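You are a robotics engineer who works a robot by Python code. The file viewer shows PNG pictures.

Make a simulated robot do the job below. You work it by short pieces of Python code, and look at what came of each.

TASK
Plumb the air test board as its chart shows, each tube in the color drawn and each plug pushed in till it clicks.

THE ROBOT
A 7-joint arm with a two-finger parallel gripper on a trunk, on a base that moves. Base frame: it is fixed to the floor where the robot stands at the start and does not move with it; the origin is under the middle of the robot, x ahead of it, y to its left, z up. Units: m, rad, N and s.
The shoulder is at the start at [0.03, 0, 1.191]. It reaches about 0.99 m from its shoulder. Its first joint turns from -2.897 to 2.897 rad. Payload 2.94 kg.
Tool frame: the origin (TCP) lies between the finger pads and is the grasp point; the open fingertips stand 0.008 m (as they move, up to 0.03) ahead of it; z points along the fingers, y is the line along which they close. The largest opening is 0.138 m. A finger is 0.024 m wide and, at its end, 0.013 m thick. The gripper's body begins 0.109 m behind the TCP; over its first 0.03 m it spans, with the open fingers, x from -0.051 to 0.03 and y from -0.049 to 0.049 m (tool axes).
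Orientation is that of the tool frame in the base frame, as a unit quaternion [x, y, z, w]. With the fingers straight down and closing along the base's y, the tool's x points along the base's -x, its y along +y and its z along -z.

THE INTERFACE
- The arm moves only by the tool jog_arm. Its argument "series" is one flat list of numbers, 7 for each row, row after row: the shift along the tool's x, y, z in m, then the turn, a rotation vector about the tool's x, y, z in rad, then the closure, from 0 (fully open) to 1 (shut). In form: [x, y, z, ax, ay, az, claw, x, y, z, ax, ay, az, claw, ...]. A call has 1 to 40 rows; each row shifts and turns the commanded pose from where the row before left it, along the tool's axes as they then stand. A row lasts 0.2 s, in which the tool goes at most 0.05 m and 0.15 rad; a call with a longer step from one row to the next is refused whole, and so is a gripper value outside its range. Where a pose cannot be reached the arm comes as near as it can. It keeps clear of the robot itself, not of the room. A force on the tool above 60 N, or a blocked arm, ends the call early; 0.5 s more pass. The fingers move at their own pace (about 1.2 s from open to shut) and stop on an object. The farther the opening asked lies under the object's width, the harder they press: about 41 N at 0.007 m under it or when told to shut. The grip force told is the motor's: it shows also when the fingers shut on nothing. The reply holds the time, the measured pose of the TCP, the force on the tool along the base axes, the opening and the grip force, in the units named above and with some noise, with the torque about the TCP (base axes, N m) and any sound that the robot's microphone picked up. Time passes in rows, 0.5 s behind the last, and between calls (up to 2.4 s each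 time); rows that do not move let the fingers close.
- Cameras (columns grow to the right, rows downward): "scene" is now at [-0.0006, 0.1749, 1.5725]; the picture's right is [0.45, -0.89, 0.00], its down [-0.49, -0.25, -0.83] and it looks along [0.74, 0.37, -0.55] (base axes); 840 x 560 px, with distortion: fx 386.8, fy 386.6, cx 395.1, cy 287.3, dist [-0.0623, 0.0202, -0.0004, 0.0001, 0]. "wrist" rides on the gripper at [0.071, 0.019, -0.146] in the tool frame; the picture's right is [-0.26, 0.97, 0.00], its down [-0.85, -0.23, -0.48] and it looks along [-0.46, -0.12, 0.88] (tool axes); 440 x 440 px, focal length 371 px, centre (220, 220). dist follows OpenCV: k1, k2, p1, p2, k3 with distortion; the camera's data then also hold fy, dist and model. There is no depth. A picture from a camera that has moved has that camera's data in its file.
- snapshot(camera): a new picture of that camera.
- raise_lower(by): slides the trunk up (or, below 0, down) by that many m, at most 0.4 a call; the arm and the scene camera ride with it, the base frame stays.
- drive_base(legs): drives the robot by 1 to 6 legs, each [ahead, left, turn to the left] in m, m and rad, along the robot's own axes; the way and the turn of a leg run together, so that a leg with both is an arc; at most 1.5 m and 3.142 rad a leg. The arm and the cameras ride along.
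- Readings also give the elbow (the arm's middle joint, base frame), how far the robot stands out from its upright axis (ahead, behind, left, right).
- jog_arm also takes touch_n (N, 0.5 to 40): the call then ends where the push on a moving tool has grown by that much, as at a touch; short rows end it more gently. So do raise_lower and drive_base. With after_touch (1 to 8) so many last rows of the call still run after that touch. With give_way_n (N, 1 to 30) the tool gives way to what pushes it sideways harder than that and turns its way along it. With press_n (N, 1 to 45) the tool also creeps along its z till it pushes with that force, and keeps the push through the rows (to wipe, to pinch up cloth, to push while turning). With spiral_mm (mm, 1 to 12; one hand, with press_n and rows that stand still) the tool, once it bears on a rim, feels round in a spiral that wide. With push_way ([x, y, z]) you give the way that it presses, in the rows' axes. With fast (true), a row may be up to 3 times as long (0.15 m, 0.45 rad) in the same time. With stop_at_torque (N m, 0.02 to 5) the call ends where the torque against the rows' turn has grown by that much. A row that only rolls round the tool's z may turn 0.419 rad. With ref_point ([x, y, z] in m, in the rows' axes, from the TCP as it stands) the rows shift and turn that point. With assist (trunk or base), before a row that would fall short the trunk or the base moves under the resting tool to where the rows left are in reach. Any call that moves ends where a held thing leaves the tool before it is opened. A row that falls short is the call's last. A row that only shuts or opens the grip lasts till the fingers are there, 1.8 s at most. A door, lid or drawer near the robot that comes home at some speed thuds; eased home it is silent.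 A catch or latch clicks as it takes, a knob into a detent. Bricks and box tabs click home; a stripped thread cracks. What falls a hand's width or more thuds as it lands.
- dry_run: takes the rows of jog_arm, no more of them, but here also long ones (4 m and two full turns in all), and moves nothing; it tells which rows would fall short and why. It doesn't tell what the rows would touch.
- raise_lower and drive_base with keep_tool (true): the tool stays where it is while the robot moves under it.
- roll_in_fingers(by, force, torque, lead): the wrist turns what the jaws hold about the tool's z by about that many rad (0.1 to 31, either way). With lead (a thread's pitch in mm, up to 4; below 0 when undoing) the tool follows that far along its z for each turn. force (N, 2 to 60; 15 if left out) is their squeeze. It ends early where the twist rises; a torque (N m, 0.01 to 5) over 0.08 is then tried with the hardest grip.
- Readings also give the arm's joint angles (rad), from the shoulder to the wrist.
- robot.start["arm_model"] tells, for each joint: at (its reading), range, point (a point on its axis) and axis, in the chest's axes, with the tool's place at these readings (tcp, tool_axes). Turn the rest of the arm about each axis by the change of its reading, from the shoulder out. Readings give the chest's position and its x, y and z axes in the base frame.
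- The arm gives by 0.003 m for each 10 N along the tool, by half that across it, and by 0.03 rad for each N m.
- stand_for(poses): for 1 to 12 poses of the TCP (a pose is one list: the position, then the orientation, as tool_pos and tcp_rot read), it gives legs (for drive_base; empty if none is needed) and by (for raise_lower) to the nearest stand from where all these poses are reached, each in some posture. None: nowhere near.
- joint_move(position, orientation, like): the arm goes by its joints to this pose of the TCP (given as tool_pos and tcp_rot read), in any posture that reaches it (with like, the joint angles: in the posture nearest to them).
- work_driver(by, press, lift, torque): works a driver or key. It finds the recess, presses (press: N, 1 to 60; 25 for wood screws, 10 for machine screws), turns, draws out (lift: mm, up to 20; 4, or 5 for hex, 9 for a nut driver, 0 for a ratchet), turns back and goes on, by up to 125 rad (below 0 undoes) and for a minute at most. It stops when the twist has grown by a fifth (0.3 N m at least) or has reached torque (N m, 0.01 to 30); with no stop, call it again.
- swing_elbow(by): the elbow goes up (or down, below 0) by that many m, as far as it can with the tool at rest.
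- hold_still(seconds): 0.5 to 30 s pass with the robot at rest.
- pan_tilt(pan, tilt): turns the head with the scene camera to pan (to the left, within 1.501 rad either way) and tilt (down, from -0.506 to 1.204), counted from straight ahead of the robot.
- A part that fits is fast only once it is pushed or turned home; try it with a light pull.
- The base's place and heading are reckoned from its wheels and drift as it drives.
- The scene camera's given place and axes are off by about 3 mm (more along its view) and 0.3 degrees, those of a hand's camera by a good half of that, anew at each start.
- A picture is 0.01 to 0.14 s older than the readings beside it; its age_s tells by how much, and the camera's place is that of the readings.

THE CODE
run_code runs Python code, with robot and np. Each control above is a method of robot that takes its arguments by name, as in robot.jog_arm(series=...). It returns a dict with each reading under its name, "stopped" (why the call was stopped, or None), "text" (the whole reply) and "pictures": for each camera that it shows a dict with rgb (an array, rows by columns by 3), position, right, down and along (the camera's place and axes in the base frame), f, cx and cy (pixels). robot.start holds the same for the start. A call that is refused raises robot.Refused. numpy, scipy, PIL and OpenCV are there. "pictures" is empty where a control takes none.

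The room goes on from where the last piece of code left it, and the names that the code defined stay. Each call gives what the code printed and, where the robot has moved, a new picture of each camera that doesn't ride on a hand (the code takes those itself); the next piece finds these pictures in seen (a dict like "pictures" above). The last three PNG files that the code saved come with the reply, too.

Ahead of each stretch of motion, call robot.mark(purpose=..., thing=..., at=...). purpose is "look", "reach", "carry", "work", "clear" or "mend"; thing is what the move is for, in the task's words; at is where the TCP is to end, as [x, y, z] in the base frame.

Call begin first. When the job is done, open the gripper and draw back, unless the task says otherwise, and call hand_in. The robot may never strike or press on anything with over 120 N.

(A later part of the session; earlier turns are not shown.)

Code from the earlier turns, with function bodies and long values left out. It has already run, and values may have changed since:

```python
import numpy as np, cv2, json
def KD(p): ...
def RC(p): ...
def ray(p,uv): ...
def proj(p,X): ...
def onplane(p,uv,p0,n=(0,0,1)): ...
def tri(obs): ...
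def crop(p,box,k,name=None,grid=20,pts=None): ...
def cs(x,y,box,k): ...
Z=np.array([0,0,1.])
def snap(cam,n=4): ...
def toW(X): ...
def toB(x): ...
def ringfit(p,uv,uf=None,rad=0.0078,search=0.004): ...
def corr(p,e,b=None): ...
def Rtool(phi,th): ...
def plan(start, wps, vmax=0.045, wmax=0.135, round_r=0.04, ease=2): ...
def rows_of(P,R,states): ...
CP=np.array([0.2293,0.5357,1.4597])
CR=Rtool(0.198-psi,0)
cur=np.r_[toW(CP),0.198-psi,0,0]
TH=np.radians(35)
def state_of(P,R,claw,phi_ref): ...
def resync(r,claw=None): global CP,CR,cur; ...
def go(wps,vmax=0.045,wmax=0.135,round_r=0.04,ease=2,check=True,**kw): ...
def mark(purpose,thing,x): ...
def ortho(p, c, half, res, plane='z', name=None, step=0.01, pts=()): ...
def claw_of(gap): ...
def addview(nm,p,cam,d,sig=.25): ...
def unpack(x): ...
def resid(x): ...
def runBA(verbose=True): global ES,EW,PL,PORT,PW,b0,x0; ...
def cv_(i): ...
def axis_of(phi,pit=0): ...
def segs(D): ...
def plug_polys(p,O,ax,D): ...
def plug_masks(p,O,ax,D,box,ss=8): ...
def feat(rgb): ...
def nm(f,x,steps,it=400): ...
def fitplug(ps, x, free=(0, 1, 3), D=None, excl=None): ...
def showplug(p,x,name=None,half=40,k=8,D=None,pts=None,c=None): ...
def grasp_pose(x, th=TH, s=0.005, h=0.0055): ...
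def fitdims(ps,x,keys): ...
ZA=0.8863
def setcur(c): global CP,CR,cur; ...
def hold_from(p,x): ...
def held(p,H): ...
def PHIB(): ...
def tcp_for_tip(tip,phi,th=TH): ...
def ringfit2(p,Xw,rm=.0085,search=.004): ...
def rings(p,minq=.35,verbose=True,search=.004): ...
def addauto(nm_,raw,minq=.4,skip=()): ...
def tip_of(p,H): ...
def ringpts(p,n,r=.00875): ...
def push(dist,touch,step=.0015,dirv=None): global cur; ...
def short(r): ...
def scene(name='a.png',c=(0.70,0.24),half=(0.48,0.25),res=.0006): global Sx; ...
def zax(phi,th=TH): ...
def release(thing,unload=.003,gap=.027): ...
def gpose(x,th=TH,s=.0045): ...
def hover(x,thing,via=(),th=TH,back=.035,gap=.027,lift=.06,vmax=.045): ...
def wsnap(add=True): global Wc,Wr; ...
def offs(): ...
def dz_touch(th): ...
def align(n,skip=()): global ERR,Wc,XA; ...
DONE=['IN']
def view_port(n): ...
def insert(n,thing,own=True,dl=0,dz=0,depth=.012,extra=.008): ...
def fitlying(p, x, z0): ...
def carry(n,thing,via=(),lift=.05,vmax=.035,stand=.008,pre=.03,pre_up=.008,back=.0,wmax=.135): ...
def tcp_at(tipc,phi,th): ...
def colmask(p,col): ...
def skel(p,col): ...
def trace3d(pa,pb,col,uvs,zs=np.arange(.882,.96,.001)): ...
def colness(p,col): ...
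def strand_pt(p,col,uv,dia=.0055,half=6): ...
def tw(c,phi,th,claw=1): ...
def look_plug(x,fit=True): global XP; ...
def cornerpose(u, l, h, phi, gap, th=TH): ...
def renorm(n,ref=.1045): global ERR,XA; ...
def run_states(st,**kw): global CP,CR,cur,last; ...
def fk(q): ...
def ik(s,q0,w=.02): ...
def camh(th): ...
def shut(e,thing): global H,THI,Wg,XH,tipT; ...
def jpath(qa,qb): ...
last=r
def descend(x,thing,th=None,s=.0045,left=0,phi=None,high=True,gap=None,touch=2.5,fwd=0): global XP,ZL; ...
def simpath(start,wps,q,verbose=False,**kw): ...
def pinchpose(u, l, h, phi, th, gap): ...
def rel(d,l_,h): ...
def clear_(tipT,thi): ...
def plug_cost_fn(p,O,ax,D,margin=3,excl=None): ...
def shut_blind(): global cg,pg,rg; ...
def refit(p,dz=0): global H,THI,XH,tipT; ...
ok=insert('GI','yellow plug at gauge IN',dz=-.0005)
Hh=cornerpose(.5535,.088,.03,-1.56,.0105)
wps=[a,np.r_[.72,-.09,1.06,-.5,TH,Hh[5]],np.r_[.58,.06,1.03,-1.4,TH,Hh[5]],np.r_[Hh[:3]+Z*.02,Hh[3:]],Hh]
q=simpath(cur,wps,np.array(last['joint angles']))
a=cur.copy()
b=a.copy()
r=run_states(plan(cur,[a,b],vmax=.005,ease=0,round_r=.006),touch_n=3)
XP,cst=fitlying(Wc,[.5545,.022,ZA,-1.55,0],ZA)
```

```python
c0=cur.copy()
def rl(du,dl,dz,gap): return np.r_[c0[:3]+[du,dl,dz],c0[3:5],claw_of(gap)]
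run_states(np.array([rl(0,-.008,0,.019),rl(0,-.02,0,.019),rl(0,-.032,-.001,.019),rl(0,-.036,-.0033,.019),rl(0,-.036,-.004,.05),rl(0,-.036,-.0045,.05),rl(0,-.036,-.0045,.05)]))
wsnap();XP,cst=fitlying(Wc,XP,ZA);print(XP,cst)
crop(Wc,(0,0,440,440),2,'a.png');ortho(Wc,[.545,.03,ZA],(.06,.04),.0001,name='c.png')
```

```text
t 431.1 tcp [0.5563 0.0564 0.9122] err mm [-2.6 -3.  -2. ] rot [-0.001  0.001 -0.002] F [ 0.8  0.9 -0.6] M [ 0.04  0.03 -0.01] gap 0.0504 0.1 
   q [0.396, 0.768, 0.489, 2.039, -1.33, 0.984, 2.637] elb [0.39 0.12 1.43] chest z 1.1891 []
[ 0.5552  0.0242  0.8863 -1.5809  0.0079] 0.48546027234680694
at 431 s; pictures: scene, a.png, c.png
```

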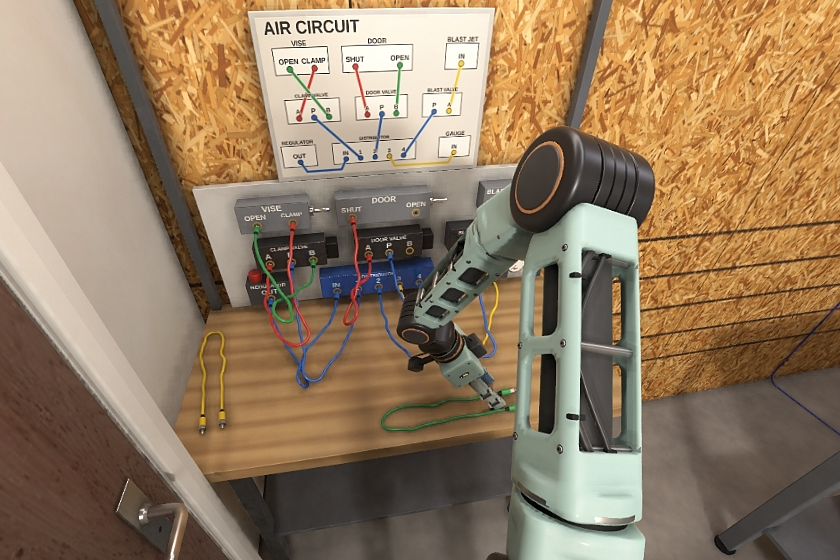

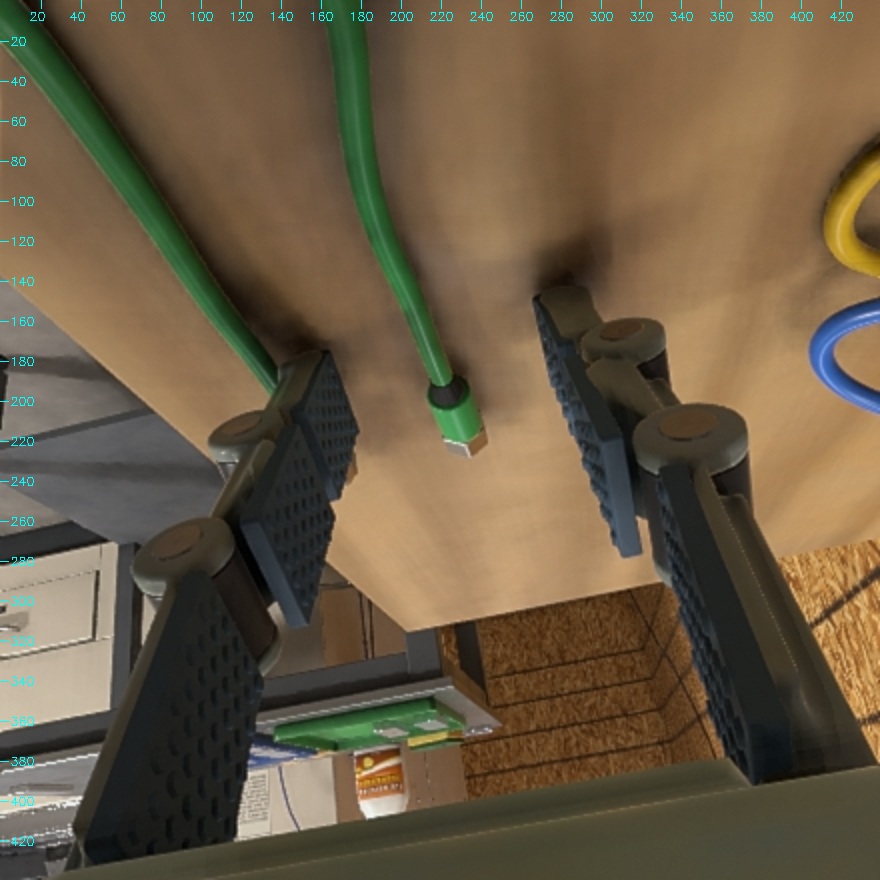

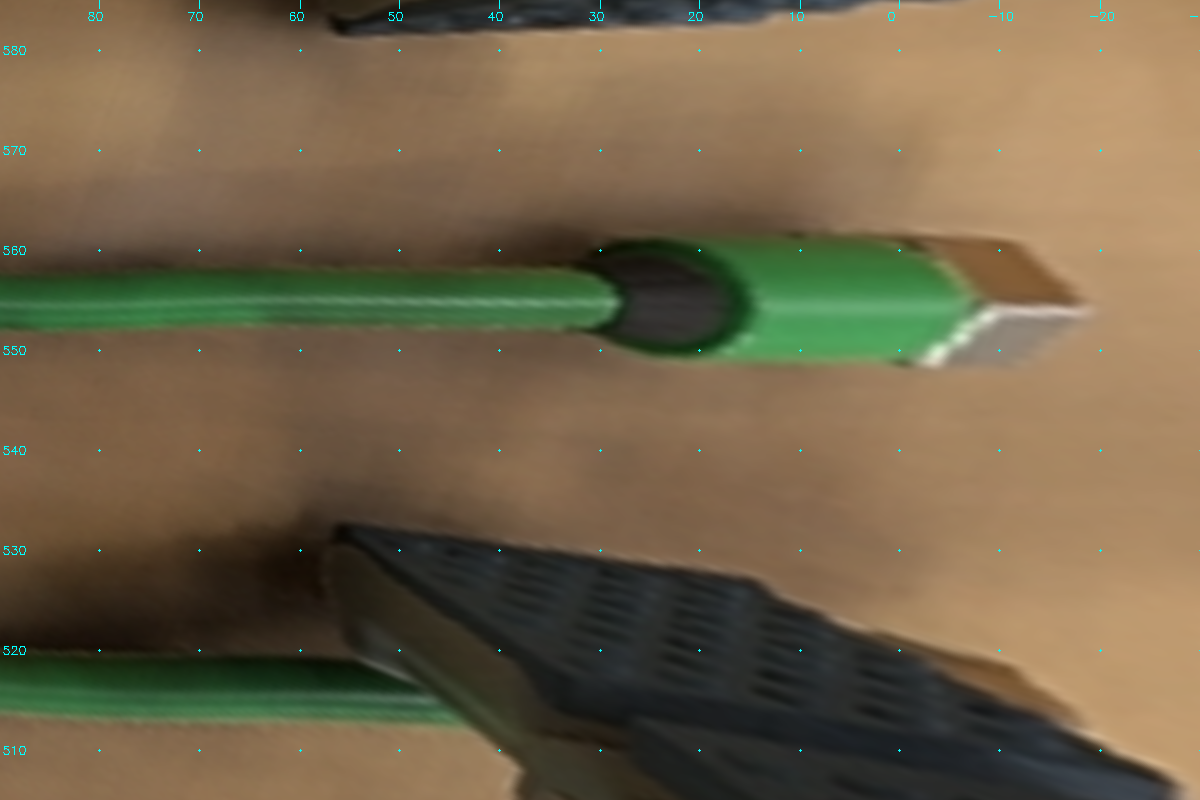

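```python
ok,e=descend(XP,'green plug',gap=.024,high=False)
if ok and shut(e,'green plug'):
    carry('DB','green tube to door valve B',via=[[.615,.135,1.02,-1.25],[.72,.145,1.09,-.45]],lift=.05,vmax=.025,wmax=.11)
    scene('s.png')
```

```text
t 433.5 tcp [0.5553 0.0259 0.9105] err mm [-2.5 -4.1  2.9] rot [-0.001  0.002  0.001] F [-0.4 -0.7  1.8] M [-0.03  0.03  0.  ] gap 0.0239 0.0 
   q [0.438, 0.763, 0.456, 2.032, -1.346, 0.951, 2.604] elb [0.38 0.11 1.43] chest z 1.1891 ['stopped in row 10: the force on the tool changed by as much as was asked; the commanded pose now lies on the r']
   touch True plug axis z by touch 0.886
   plug [ 0.5547  0.0218  0.8851 -1.5642  0.0039] cost 0.59 want shift (along,left) mm [ 1.3 -0.5] yaw diff 0.017
t 434.7 tcp [0.5554 0.0261 0.9105] err mm [-2.5 -2.8 -2.3] rot [-0.001 -0.001  0.003] F [ 0.7  0.1 -0.3] M [-0.02 -0.02  0.02] gap 0.0124 41.3 
   q [0.436, 0.763, 0.456, 2.032, -1.346, 0.951, 2.604] elb [0.38 0.11 1.43] chest z 1.1891 []
   z by camera 0.8849, by touch 0.8851
   held [ 0.5531  0.0196  0.8849 -1.5809  0.    ] cost 0.86 free pitch 0.247 tip in tool [-0.0219 -0.0025  0.0466]
t 439.8 tcp [0.8484 0.1539 1.0656] err mm [-4.6 -1.6 -1.6] rot [-0.002 -0.005 -0.005] F [ 0.1 -0.2 -0.3] M [-0.01 -0.07 -0.02] gap 0.0124 41.0 
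   q [0.654, 0.892, 0.941, 1.457, -1.141, 0.639, 0.656] elb [0.37 0.06 1.4 ] chest z 1.1891 []
   ring DA d(l,z) mm [0.1 0.7] q 0.36 r 8.74 w 4.06
   ring DB d(l,z) mm [-0.1  0.3] q 0.36 r 8.76 w 4.33
   ring BP d(l,z) mm [0.1 0. ] q 0.39 r 8.92 w 4.05
   ring D1 d(l,z) mm [0.4 0.2] q 0.54 r 9.00 w 3.47
rms 0.33 ew [-0.0012  0.0001  0.0023 -0.0006  0.0028 -0.0002] 
plane [ 0.9042  0.0164 -0.001 ] [0.0008 0.0014 0.0018] rows [0.9342 1.0394 1.1444] [0.0014 0.0013 0.0013]
   own ring d(l,z) [-0.  0.] q 0.36 r 8.76
   port-tip (ahead,left,up) mm [ 9.8  1.1 -0.3] yaw,pitch [-0.004  0.001] | refit in hand d [ 0.   0.2 -1.6] 0.047 cost 0.49
at 440 s; pictures: scene, b.png, a.png, s.png
```

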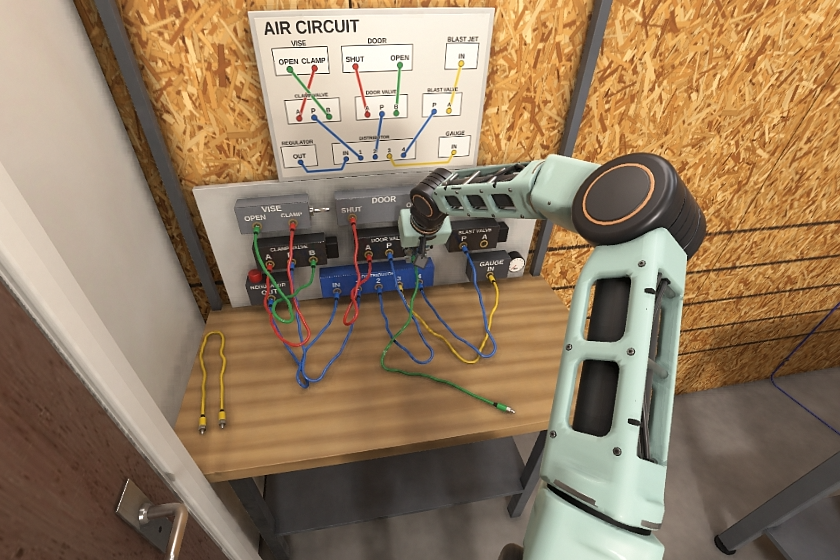

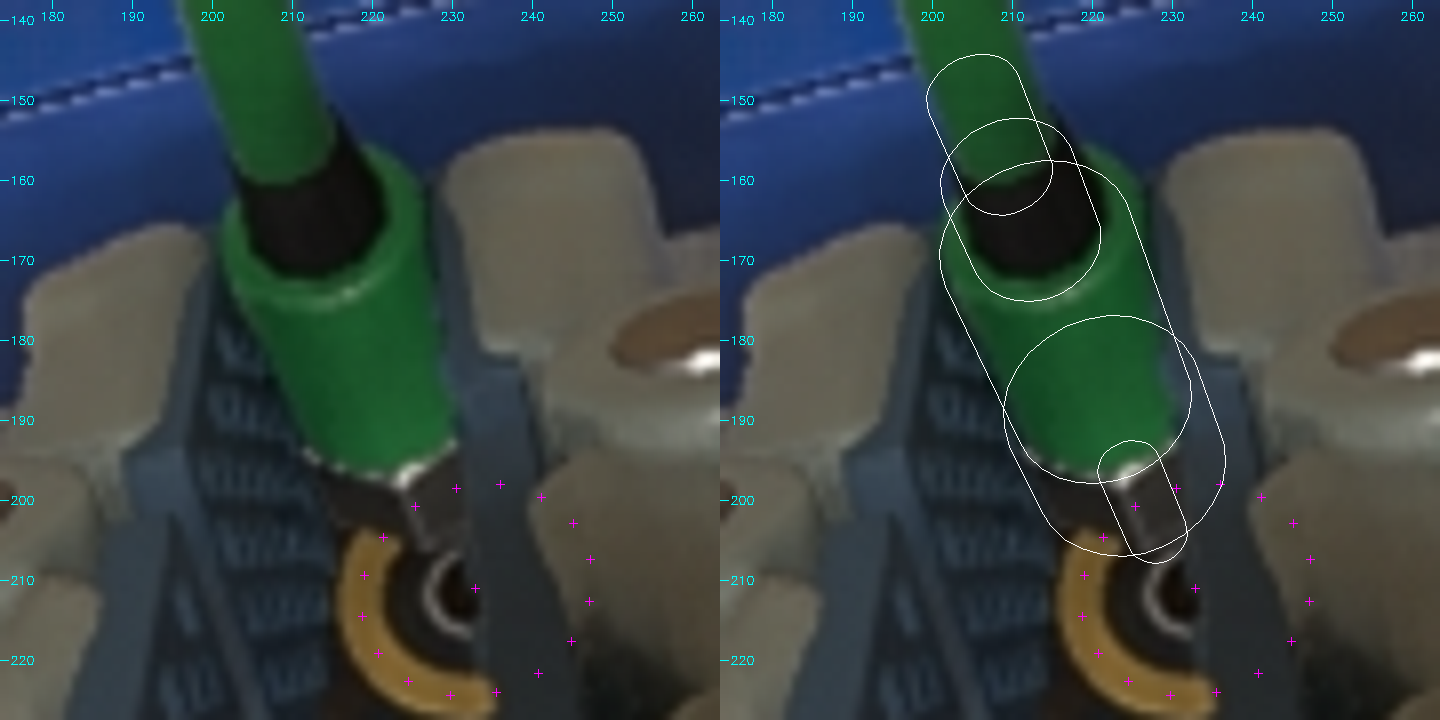

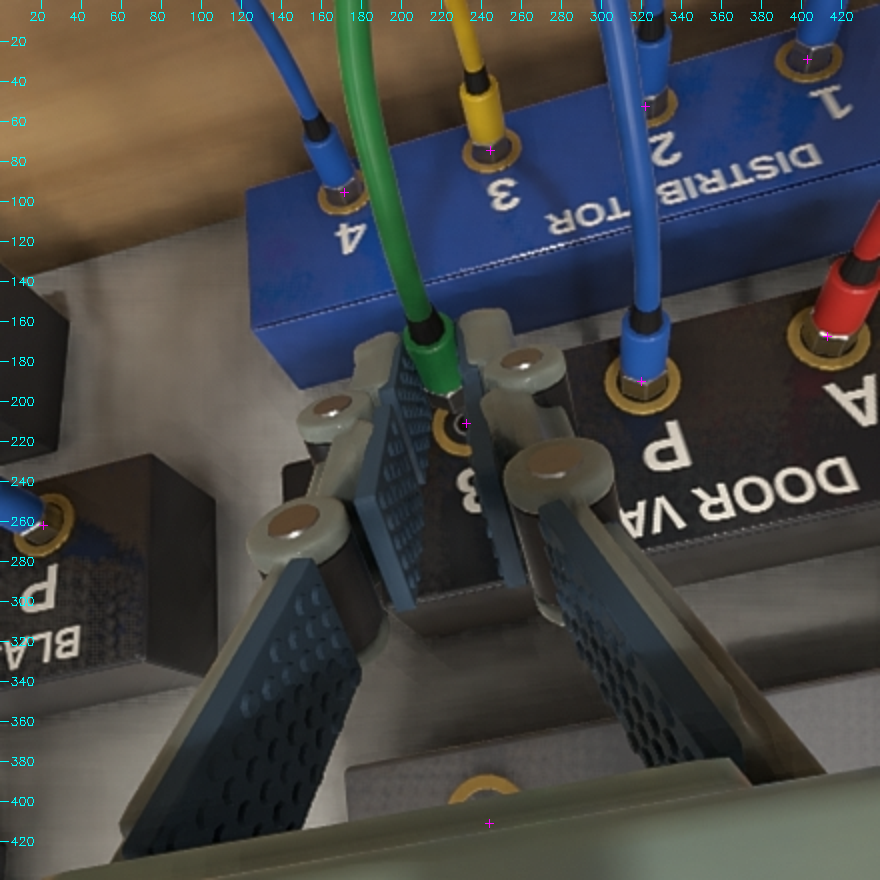

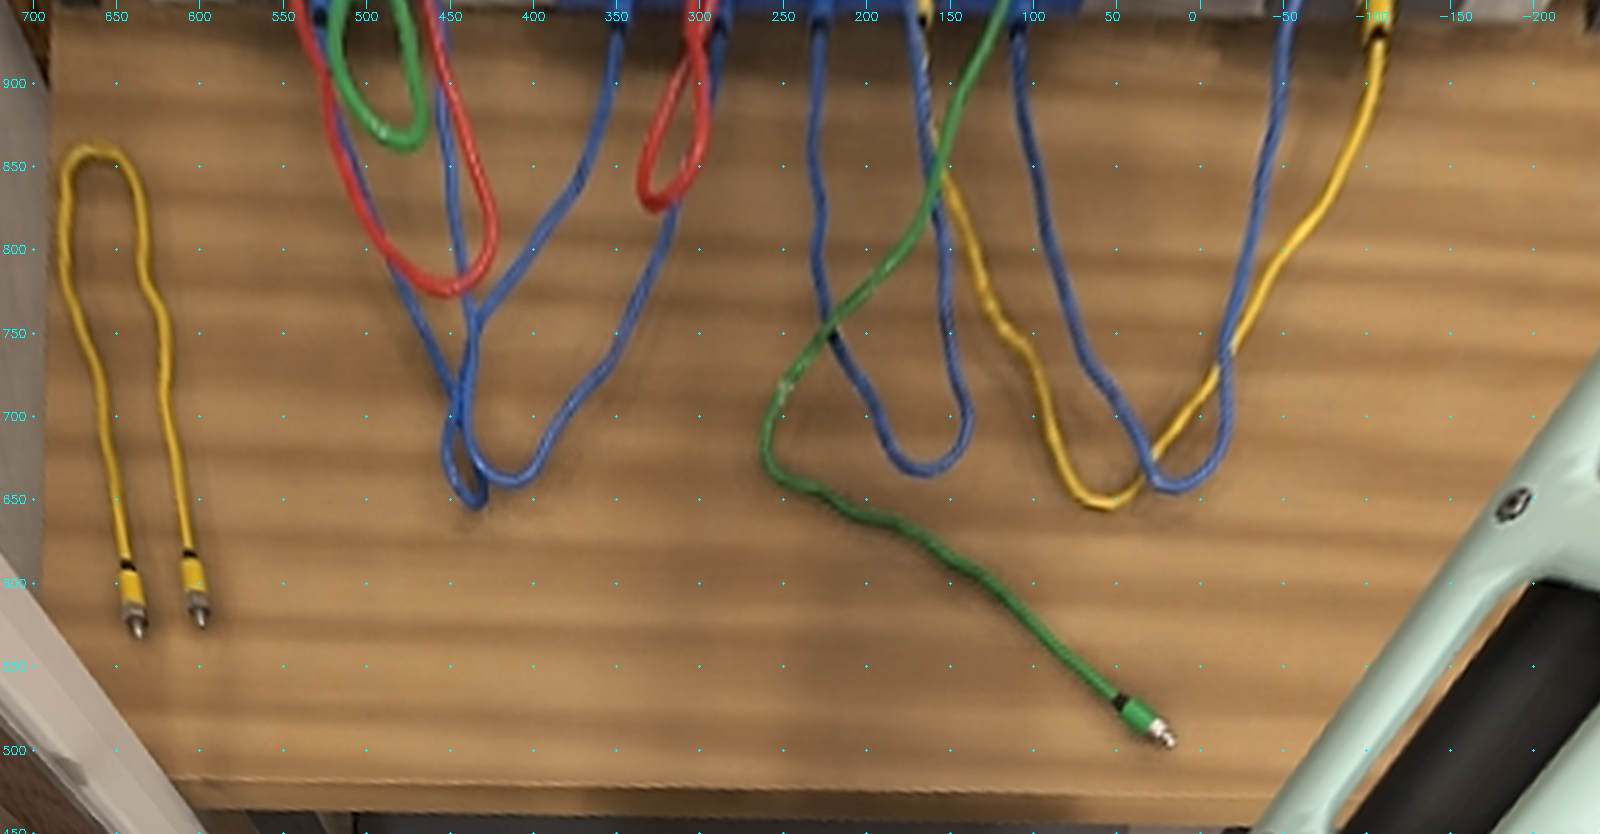

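```python
ok=insert('DB','green plug at door valve B');print(ok,DONE)
scene('s.png')
```

```text
correcting (left,up) mm [ 1.1 -1. ]
t 441.9 tcp [0.8654 0.154  1.064 ] err mm [-3.4 -2.4 -2.2] rot [-0.001 -0.001 -0.   ] F [ 0.4 -0.3 -0.7] M [-0.   -0.02  0.01] gap 0.0124 40.2 
   q [0.618, 0.932, 0.937, 1.379, -1.129, 0.668, 0.618] elb [0.39 0.06 1.39] chest z 1.1891 []
   depth mm 7.2
t 443.9 tcp [0.8751 0.1535 1.0638] err mm [-7.7 -2.7 -2.4] rot [-0.002  0.015  0.003] F [-11.4   0.2  -0.7] M [-0.    0.28 -0.02] gap 0.0124 41.1 
   q [0.597, 0.97, 0.946, 1.302, -1.101, 0.714, 0.555] elb [0.39 0.06 1.38] chest z 1.1892 ['heard: snap']
   depth mm 16.9
t 445.1 tcp [0.8756 0.1534 1.0626] err mm [ 0.4 -2.9 -3.6] rot [-0.003 -0.004  0.005] F [ 5.  -0.2 -2. ] M [-0.04 -0.06 -0.05] gap 0.0124 40.7 
   q [0.613, 0.96, 0.953, 1.339, -1.134, 0.686, 0.59] elb [0.39 0.06 1.38] chest z 1.1876 ['mean force: [5.25, 0.06, -2.99]']
   pull 5.2 N, came back -0.5 mm
True ['IN', 'RO', 'CP', 'D1', 'CA', 'VC', 'CB', 'VO', 'D2', 'DP', 'DA', 'DS', 'D4', 'BP', 'D3', 'GI', 'DB']
at 445 s; pictures: scene, b.png, s.png
```

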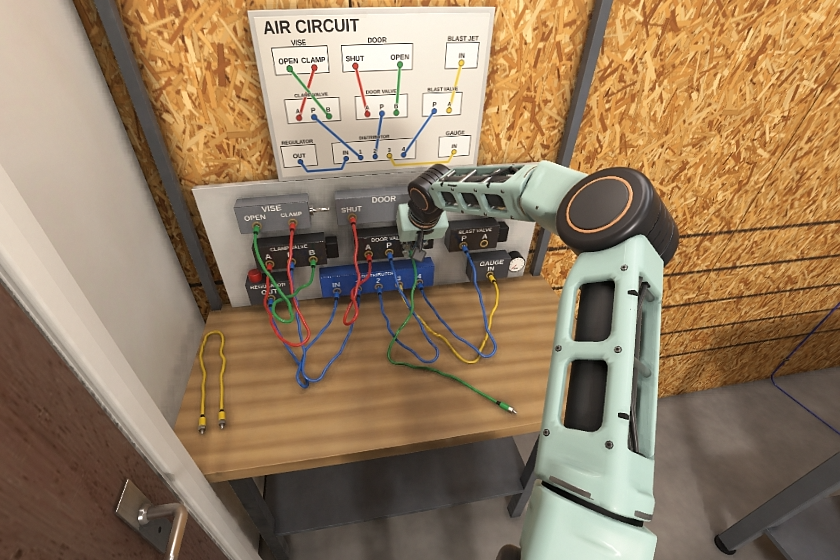

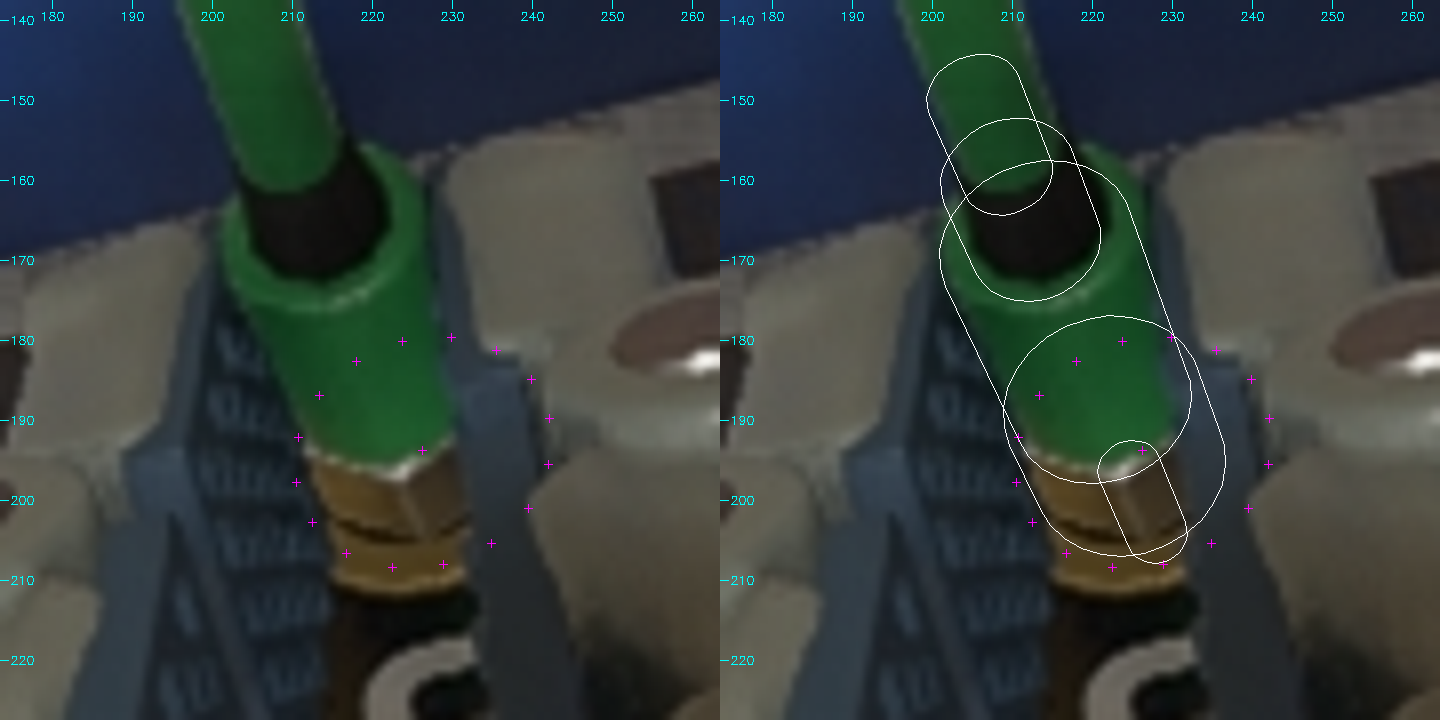

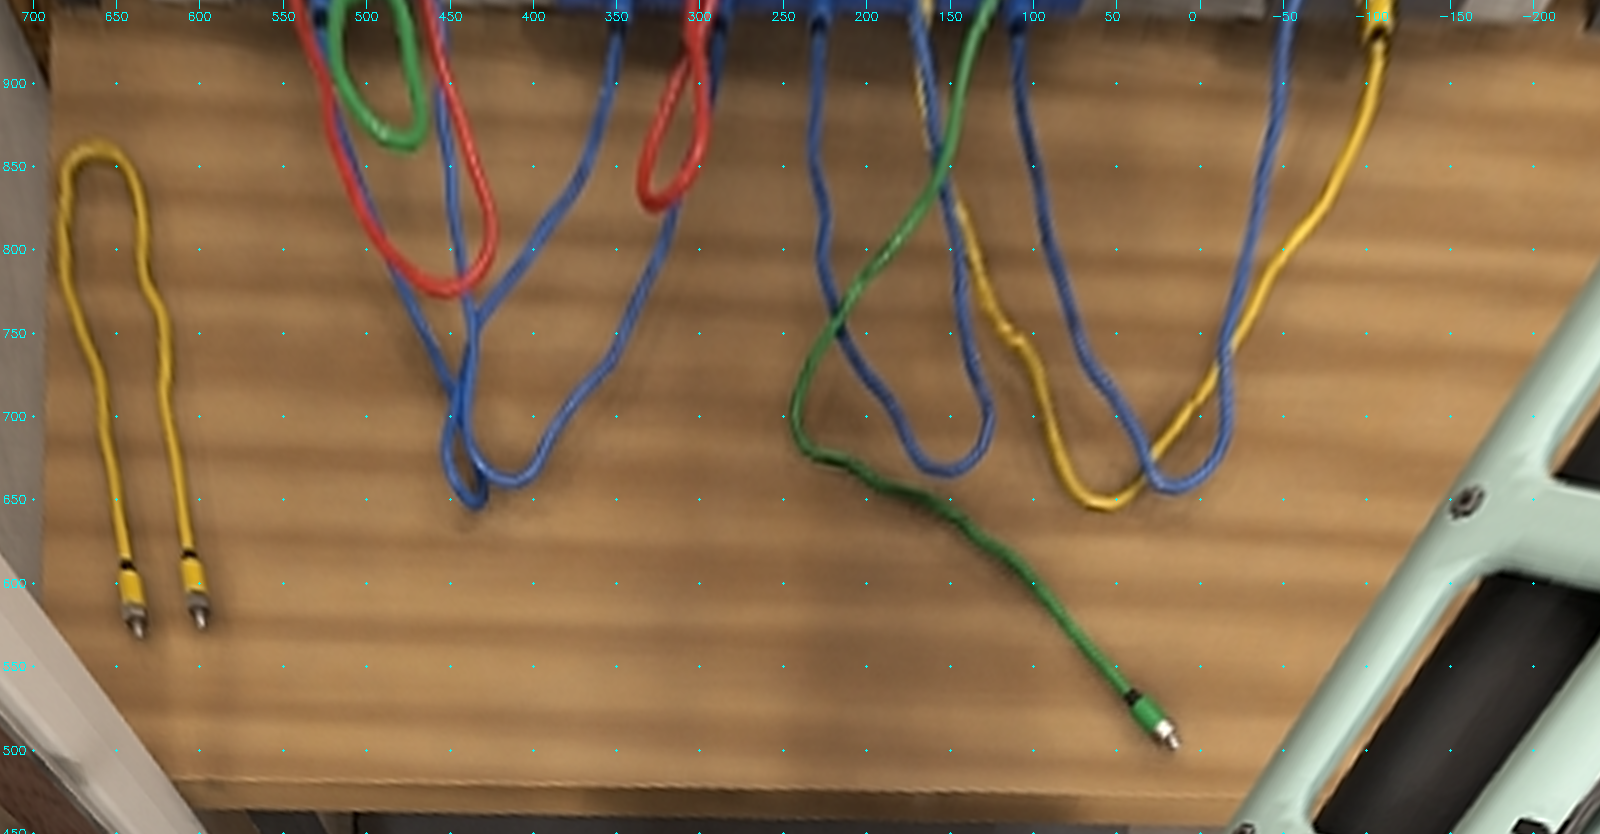

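```python
xG=np.array([.528,.038,ZA,-2.42,0]);G=gpose(xG);c=claw_of(.024)
a=cur.copy();a[:3]-=zax(a[3],a[4])*.06
wps=[a,np.r_[.68,.08,1.10,-1.1,TH,c],np.r_[G-zax(xG[3])*.045+Z*.04,xG[3],TH,c],np.r_[G,xG[3],TH,c]]
q=simpath(cur,wps,np.array(last['joint angles']));print(q.round(2),fk(q)[2][3:].round(3))
print(robot.dry_run(series=rows_of(CP,CR,plan(cur,wps)))['text'])
q2,err=ik(np.r_[G,xG[3],TH,c],np.array([-.2,1.1,-.6,1.3,0,1.2,2.1]));print(q2.round(2),err)
```

```text
rows 23 worst err 0.000 qmin [ 0.37  0.52  0.4   1.36 -1.18  0.7   0.6 ] qmax [ 0.68  0.93  1.    1.78 -0.75  1.39  2.84]
[ 0.41  0.91  0.4   1.67 -0.8   1.24  2.84] [[0.409 0.1   1.389]
 [0.504 0.107 1.32 ]
 [0.647 0.143 1.133]
 [0.617 0.116 1.076]]
every row is in reach
[-0.32  0.97 -0.62  1.67  0.04  1.01  2.21] 3.1278018908231786e-05
at 445 s; pictures: scene
```

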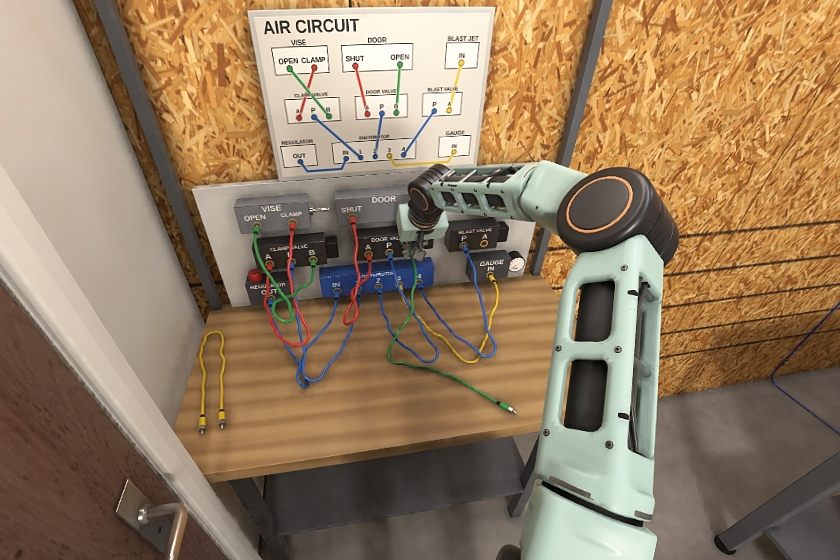

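```python
release('green plug at door valve B',unload=.004,gap=.024)
XP=hover(xG,'other green plug',via=[[.68,.08,1.10,-1.1,TH]],gap=.024,lift=.06)
```

```text
t 446.1 tcp [0.8769 0.1534 1.0645] err mm [-2.3 -2.8 -1.7] rot [-0.003 -0.004  0.005] F [0.  0.  0.3] M [-0.04 -0.    0.02] gap 0.024 0.0 
   q [0.607, 0.965, 0.953, 1.325, -1.131, 0.693, 0.583] elb [0.39 0.06 1.38] chest z 1.1884 []
t 451.0 tcp [0.543  0.0524 0.9397] err mm [-2.2 -0.7  0.4] rot [-0.004  0.004  0.   ] F [-0.6 -0.7  0.3] M [-0.   -0.01  0.02] gap 0.024 0.2 
   q [0.391, 0.867, 0.422, 1.634, -0.759, 1.318, 2.812] elb [0.4  0.11 1.4 ] chest z 1.1887 []
plug [ 0.529   0.0368  0.8863 -2.4495  0.0053] cost 0.44 moved mm [ 1.  -1.2]
at 451 s; pictures: scene, b.png, a.png
```

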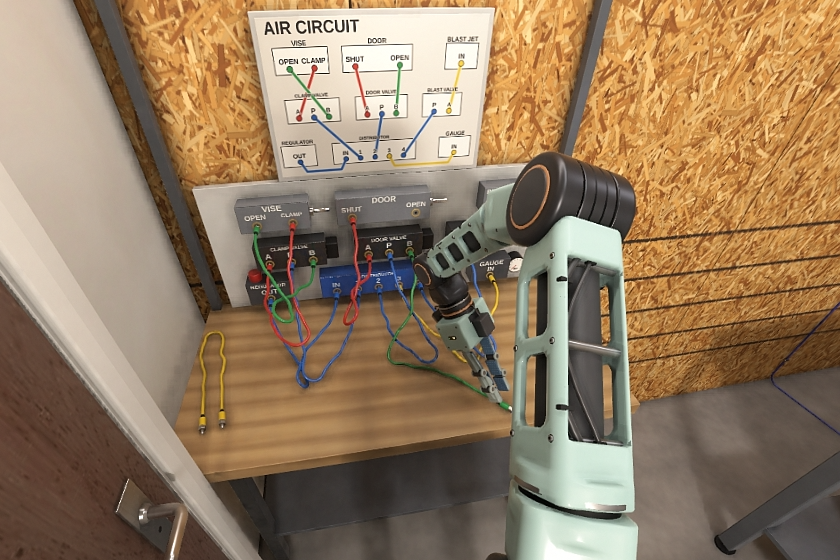

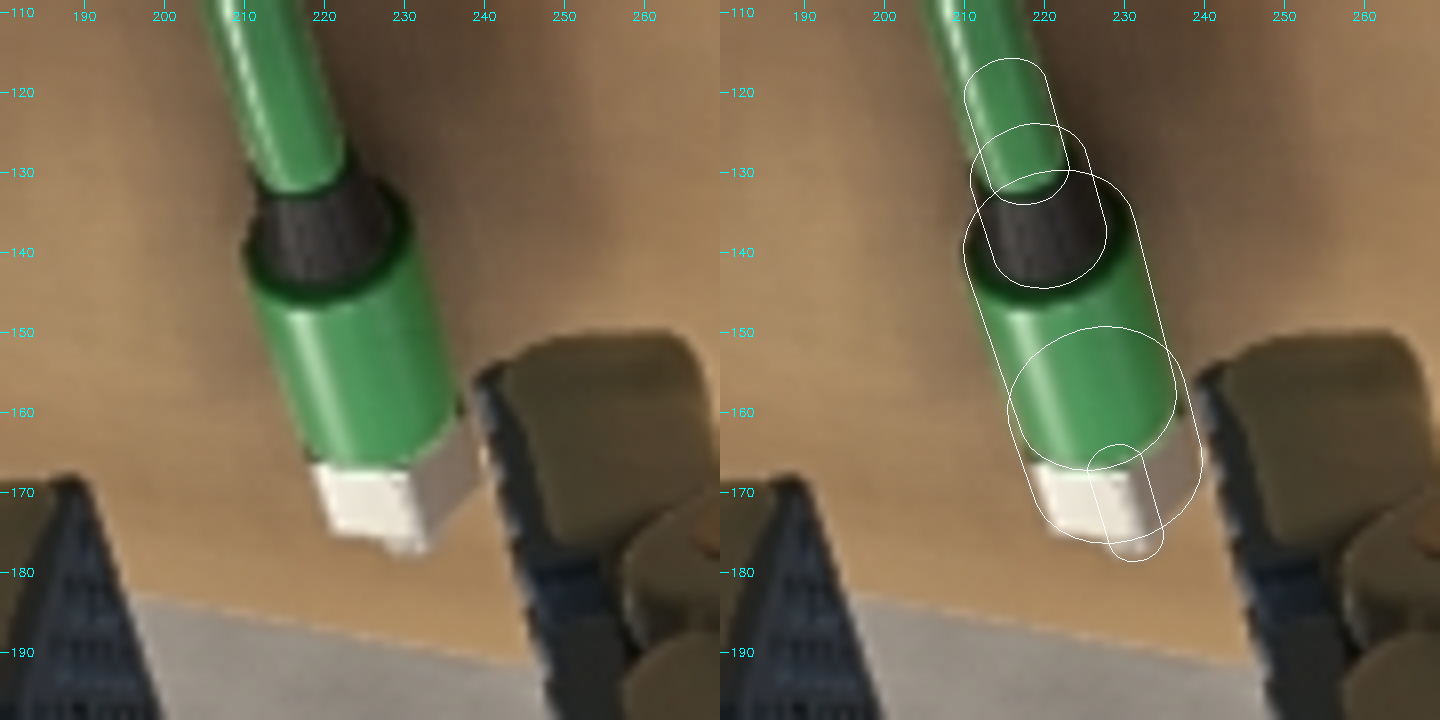

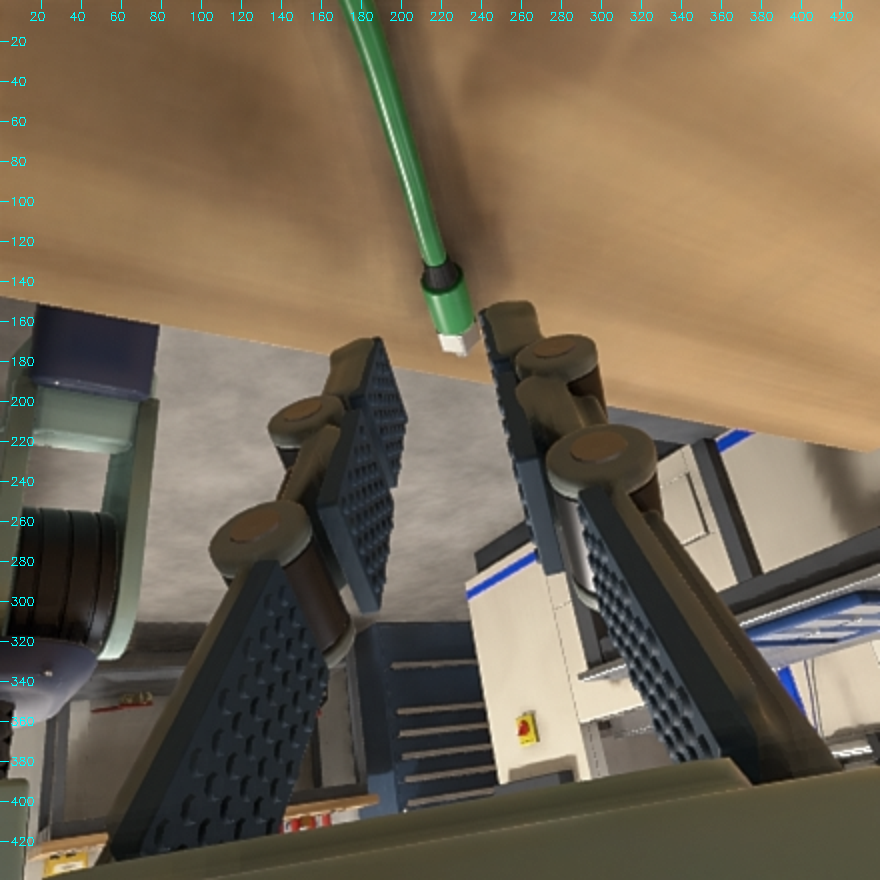

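```python
ok,e=descend(XP,'other green plug',gap=.024)
if ok and shut(e,'other green plug'):
    carry('DO','green tube to door OPEN',via=[[.60,.06,1.12,-1.65],[.73,.11,1.19,-.55]],lift=.07,vmax=.032)
    refit_ok=True;scene('s.png')
```

```text
t 453.7 tcp [0.5326 0.0374 0.9098] err mm [-0.9 -2.   4.5] rot [-0.004  0.004  0.002] F [-0.3 -0.5  0.3] M [-0.01 -0.03 -0.01] gap 0.024 0.0 
   q [0.405, 0.906, 0.384, 1.653, -0.771, 1.255, 2.833] elb [0.41 0.1  1.39] chest z 1.1887 ['stopped in row 11: the force on the tool changed by as much as was asked; the commanded pose now lies on the r']
   touch True plug axis z by touch 0.8853
   plug [ 0.5275  0.0361  0.8853 -2.4459  0.0288] cost 0.50 want shift (along,left) mm [ 1.8 -2.2] yaw diff 0.004
t 454.7 tcp [0.5291 0.0366 0.9114] err mm [-2.8 -2.1  1.7] rot [-0.004  0.004  0.002] F [ 0.7  0.1 -0.1] M [0.   0.   0.02] gap 0.0122 41.0 
   q [0.408, 0.901, 0.382, 1.663, -0.771, 1.248, 2.834] elb [0.41 0.1  1.39] chest z 1.1887 ['mean force: [-0.01, -0.1, 0.14]']
   z by camera 0.8855, by touch 0.8853
   held [ 0.5246  0.0369  0.8855 -2.4495  0.0288] cost 0.81 free pitch 0.303 tip in tool [-0.0195 -0.0032  0.0442]
t 460.0 tcp [0.8515 0.1412 1.1685] err mm [-5.6 -0.8 -0.5] rot [0.001 0.001 0.003] F [ 0.3 -0.4  0.3] M [ 0.01 -0.   -0.02] gap 0.0122 41.1 
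   q [0.651, 0.806, 1.0, 1.26, -0.874, 0.862, 0.389] elb [0.36 0.07 1.42] chest z 1.1892 []
   ring DO d(l,z) mm [-0.3  1.2] q 0.49 r 8.68 w 3.51
   ring DA d(l,z) mm [0.1 0.9] q 0.44 r 8.79 w 4.67
   ring DP d(l,z) mm [0.2 0.9] q 0.65 r 8.89 w 4.37
   ring DB d(l,z) mm [0.2 0.9] q 0.58 r 8.83 w 4.54
   ring BP d(l,z) mm [0.  0.6] q 0.38 r 8.87 w 4.44
rms 0.33 ew [-0.0012  0.      0.0023 -0.0006  0.0029 -0.0003] 
plane [ 0.9043  0.0163 -0.0008] [0.0008 0.0014 0.0018] rows [0.934  1.0393 1.1443] [0.0014 0.0013 0.0013]
   own ring d(l,z) [-0.   0.1] q 0.49 r 8.68
   port-tip (ahead,left,up) mm [11.9 -0.1  2.3] yaw,pitch [-0.002 -0.008] | refit in hand d [ 0.   0.3 -1.3] 0.004 cost 0.46
at 460 s; pictures: scene, b.png, a.png, s.png
```

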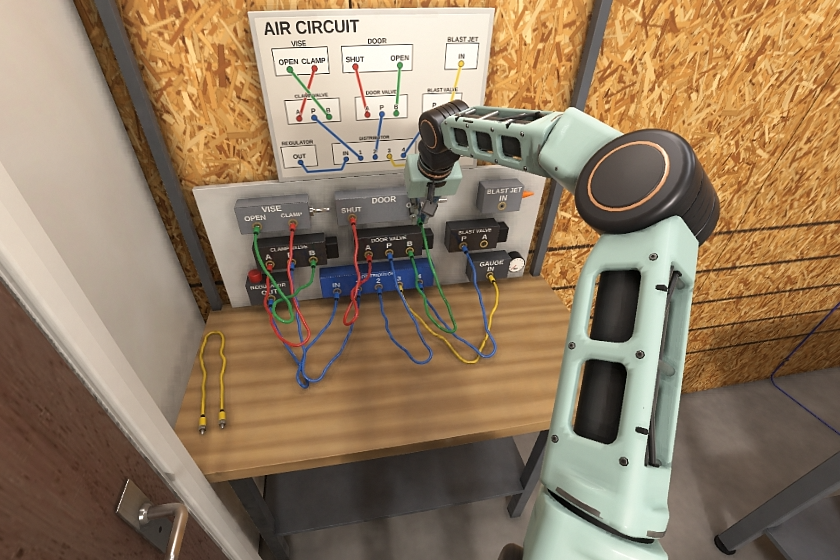

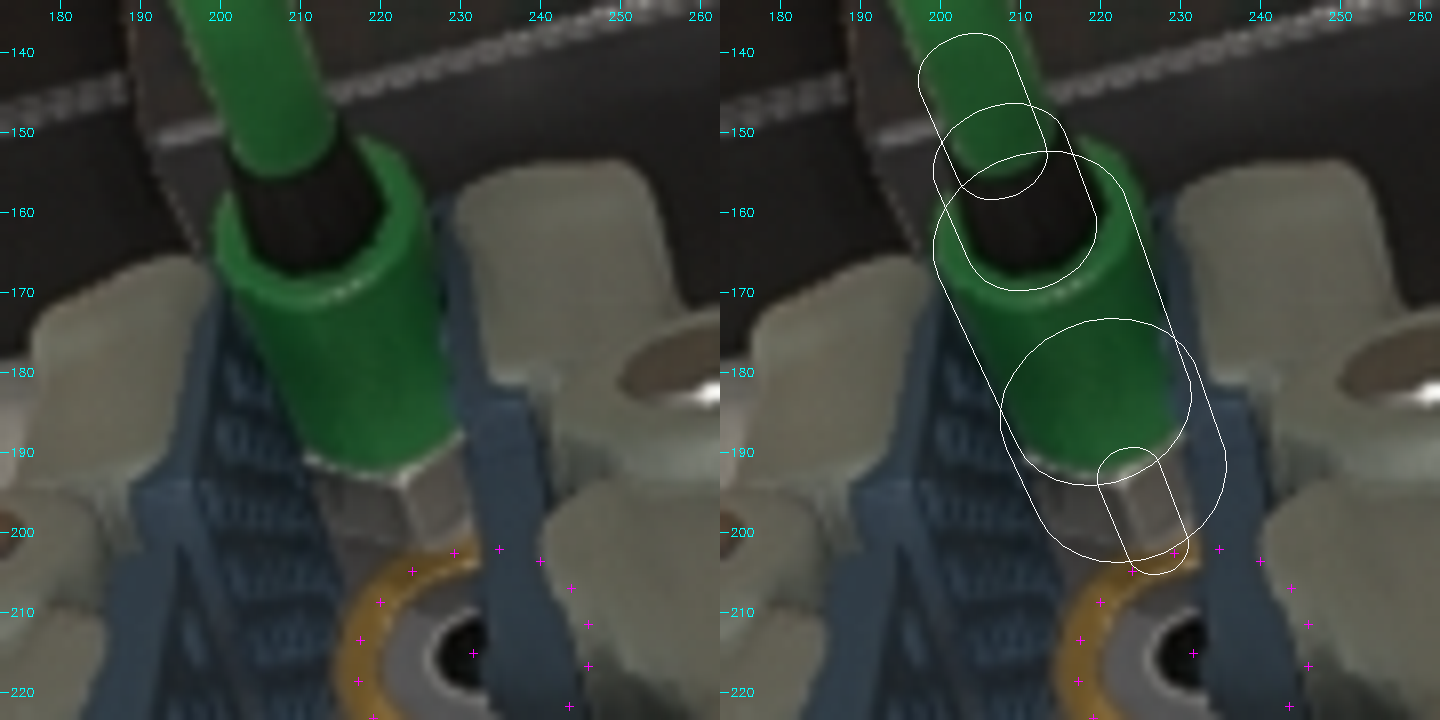

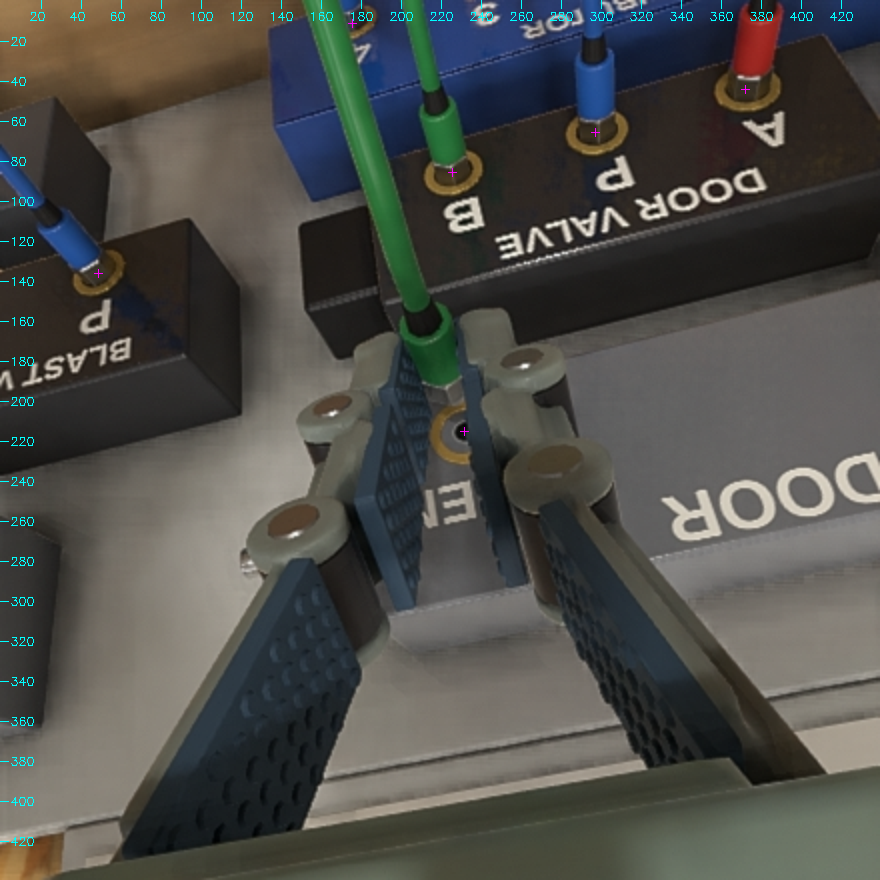

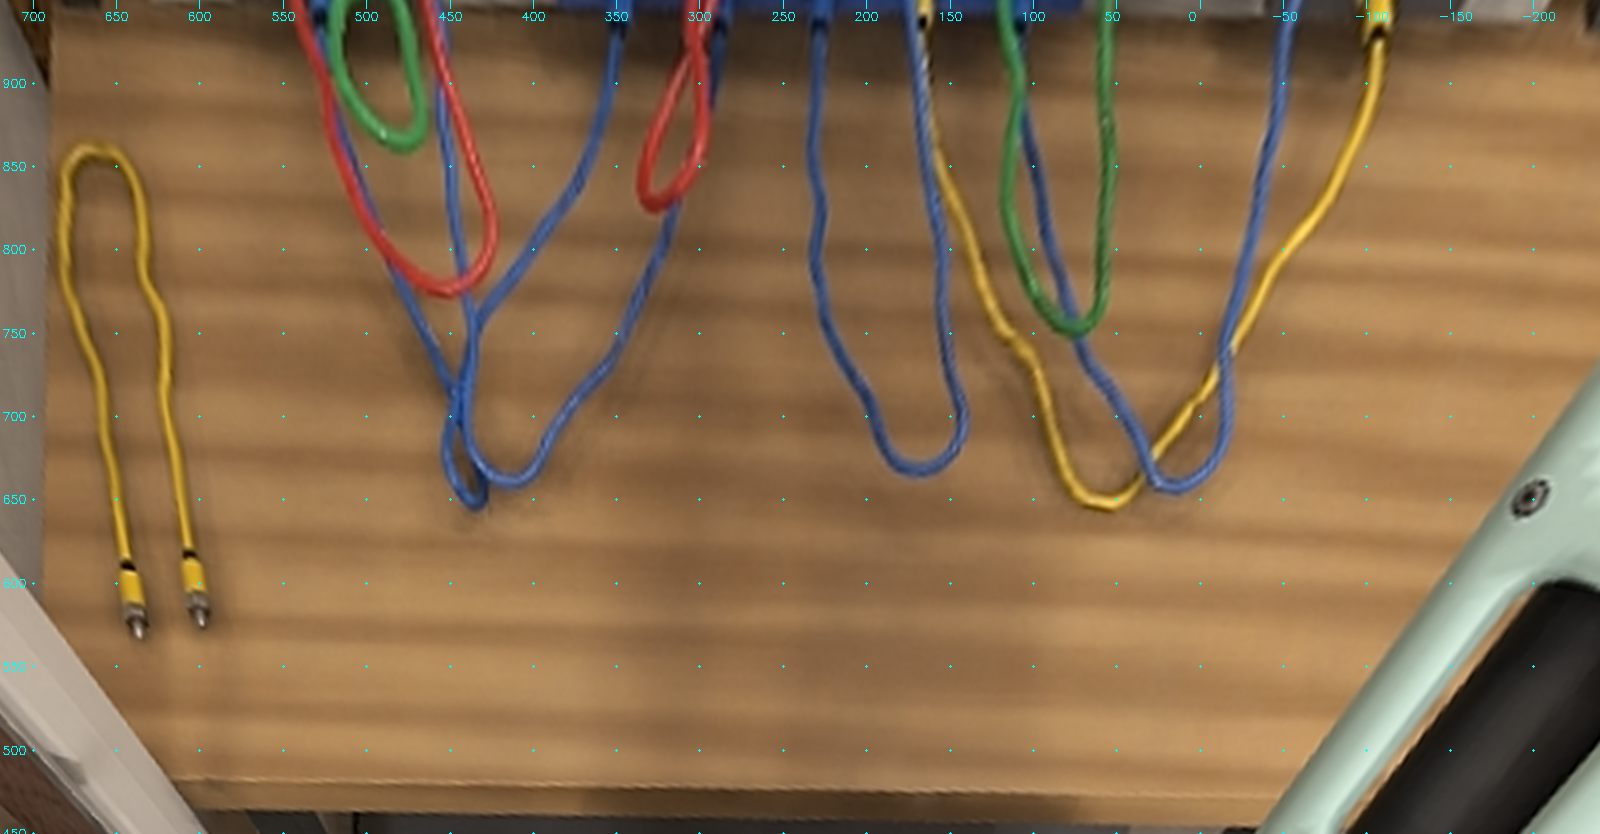

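```python
ok=insert('DO','green plug at door OPEN',dz=-.0003);print(ok,DONE)
scene('s.png',c=(.72,.56),half=(.24,.2),res=.0004)
```

```text
correcting (left,up) mm [-0.2  1.4]
t 462.4 tcp [0.8694 0.1409 1.1721] err mm [-5.6 -0.7  1.7] rot [ 0.001  0.003 -0.001] F [-0.6  0.9 -0.5] M [-0.04  0.06  0.04] gap 0.0122 40.6 
   q [0.599, 0.852, 0.986, 1.15, -0.873, 0.908, 0.351] elb [0.38 0.07 1.41] chest z 1.1892 []
   depth mm 6.0
t 464.5 tcp [0.8788 0.1413 1.1708] err mm [-10.2  -0.1   0.4] rot [-0.003  0.018 -0.003] F [-14.3  -0.4  -1.6] M [ 0.03  0.35 -0.03] gap 0.0122 41.1 
   q [0.553, 0.89, 0.972, 1.065, -0.871, 0.955, 0.321] elb [0.39 0.08 1.4 ] chest z 1.1886 ['heard: snap']
   depth mm 15.4
t 465.4 tcp [0.8783 0.1414 1.1703] err mm [-1.6 -0.1 -0.1] rot [-0.001  0.004 -0.002] F [ 3.1 -1.8 -4.7] M [-0.08  0.02 -0.01] gap 0.0122 40.6 
   q [0.574, 0.869, 0.97, 1.114, -0.873, 0.915, 0.34] elb [0.38 0.08 1.4 ] chest z 1.1887 ['mean force: [2.48, -1.24, -3.55]']
   pull 2.2 N, came back 0.5 mm
False ['IN', 'RO', 'CP', 'D1', 'CA', 'VC', 'CB', 'VO', 'D2', 'DP', 'DA', 'DS', 'D4', 'BP', 'D3', 'GI', 'DB']
at 465 s; pictures: scene, b.png, s.png
```

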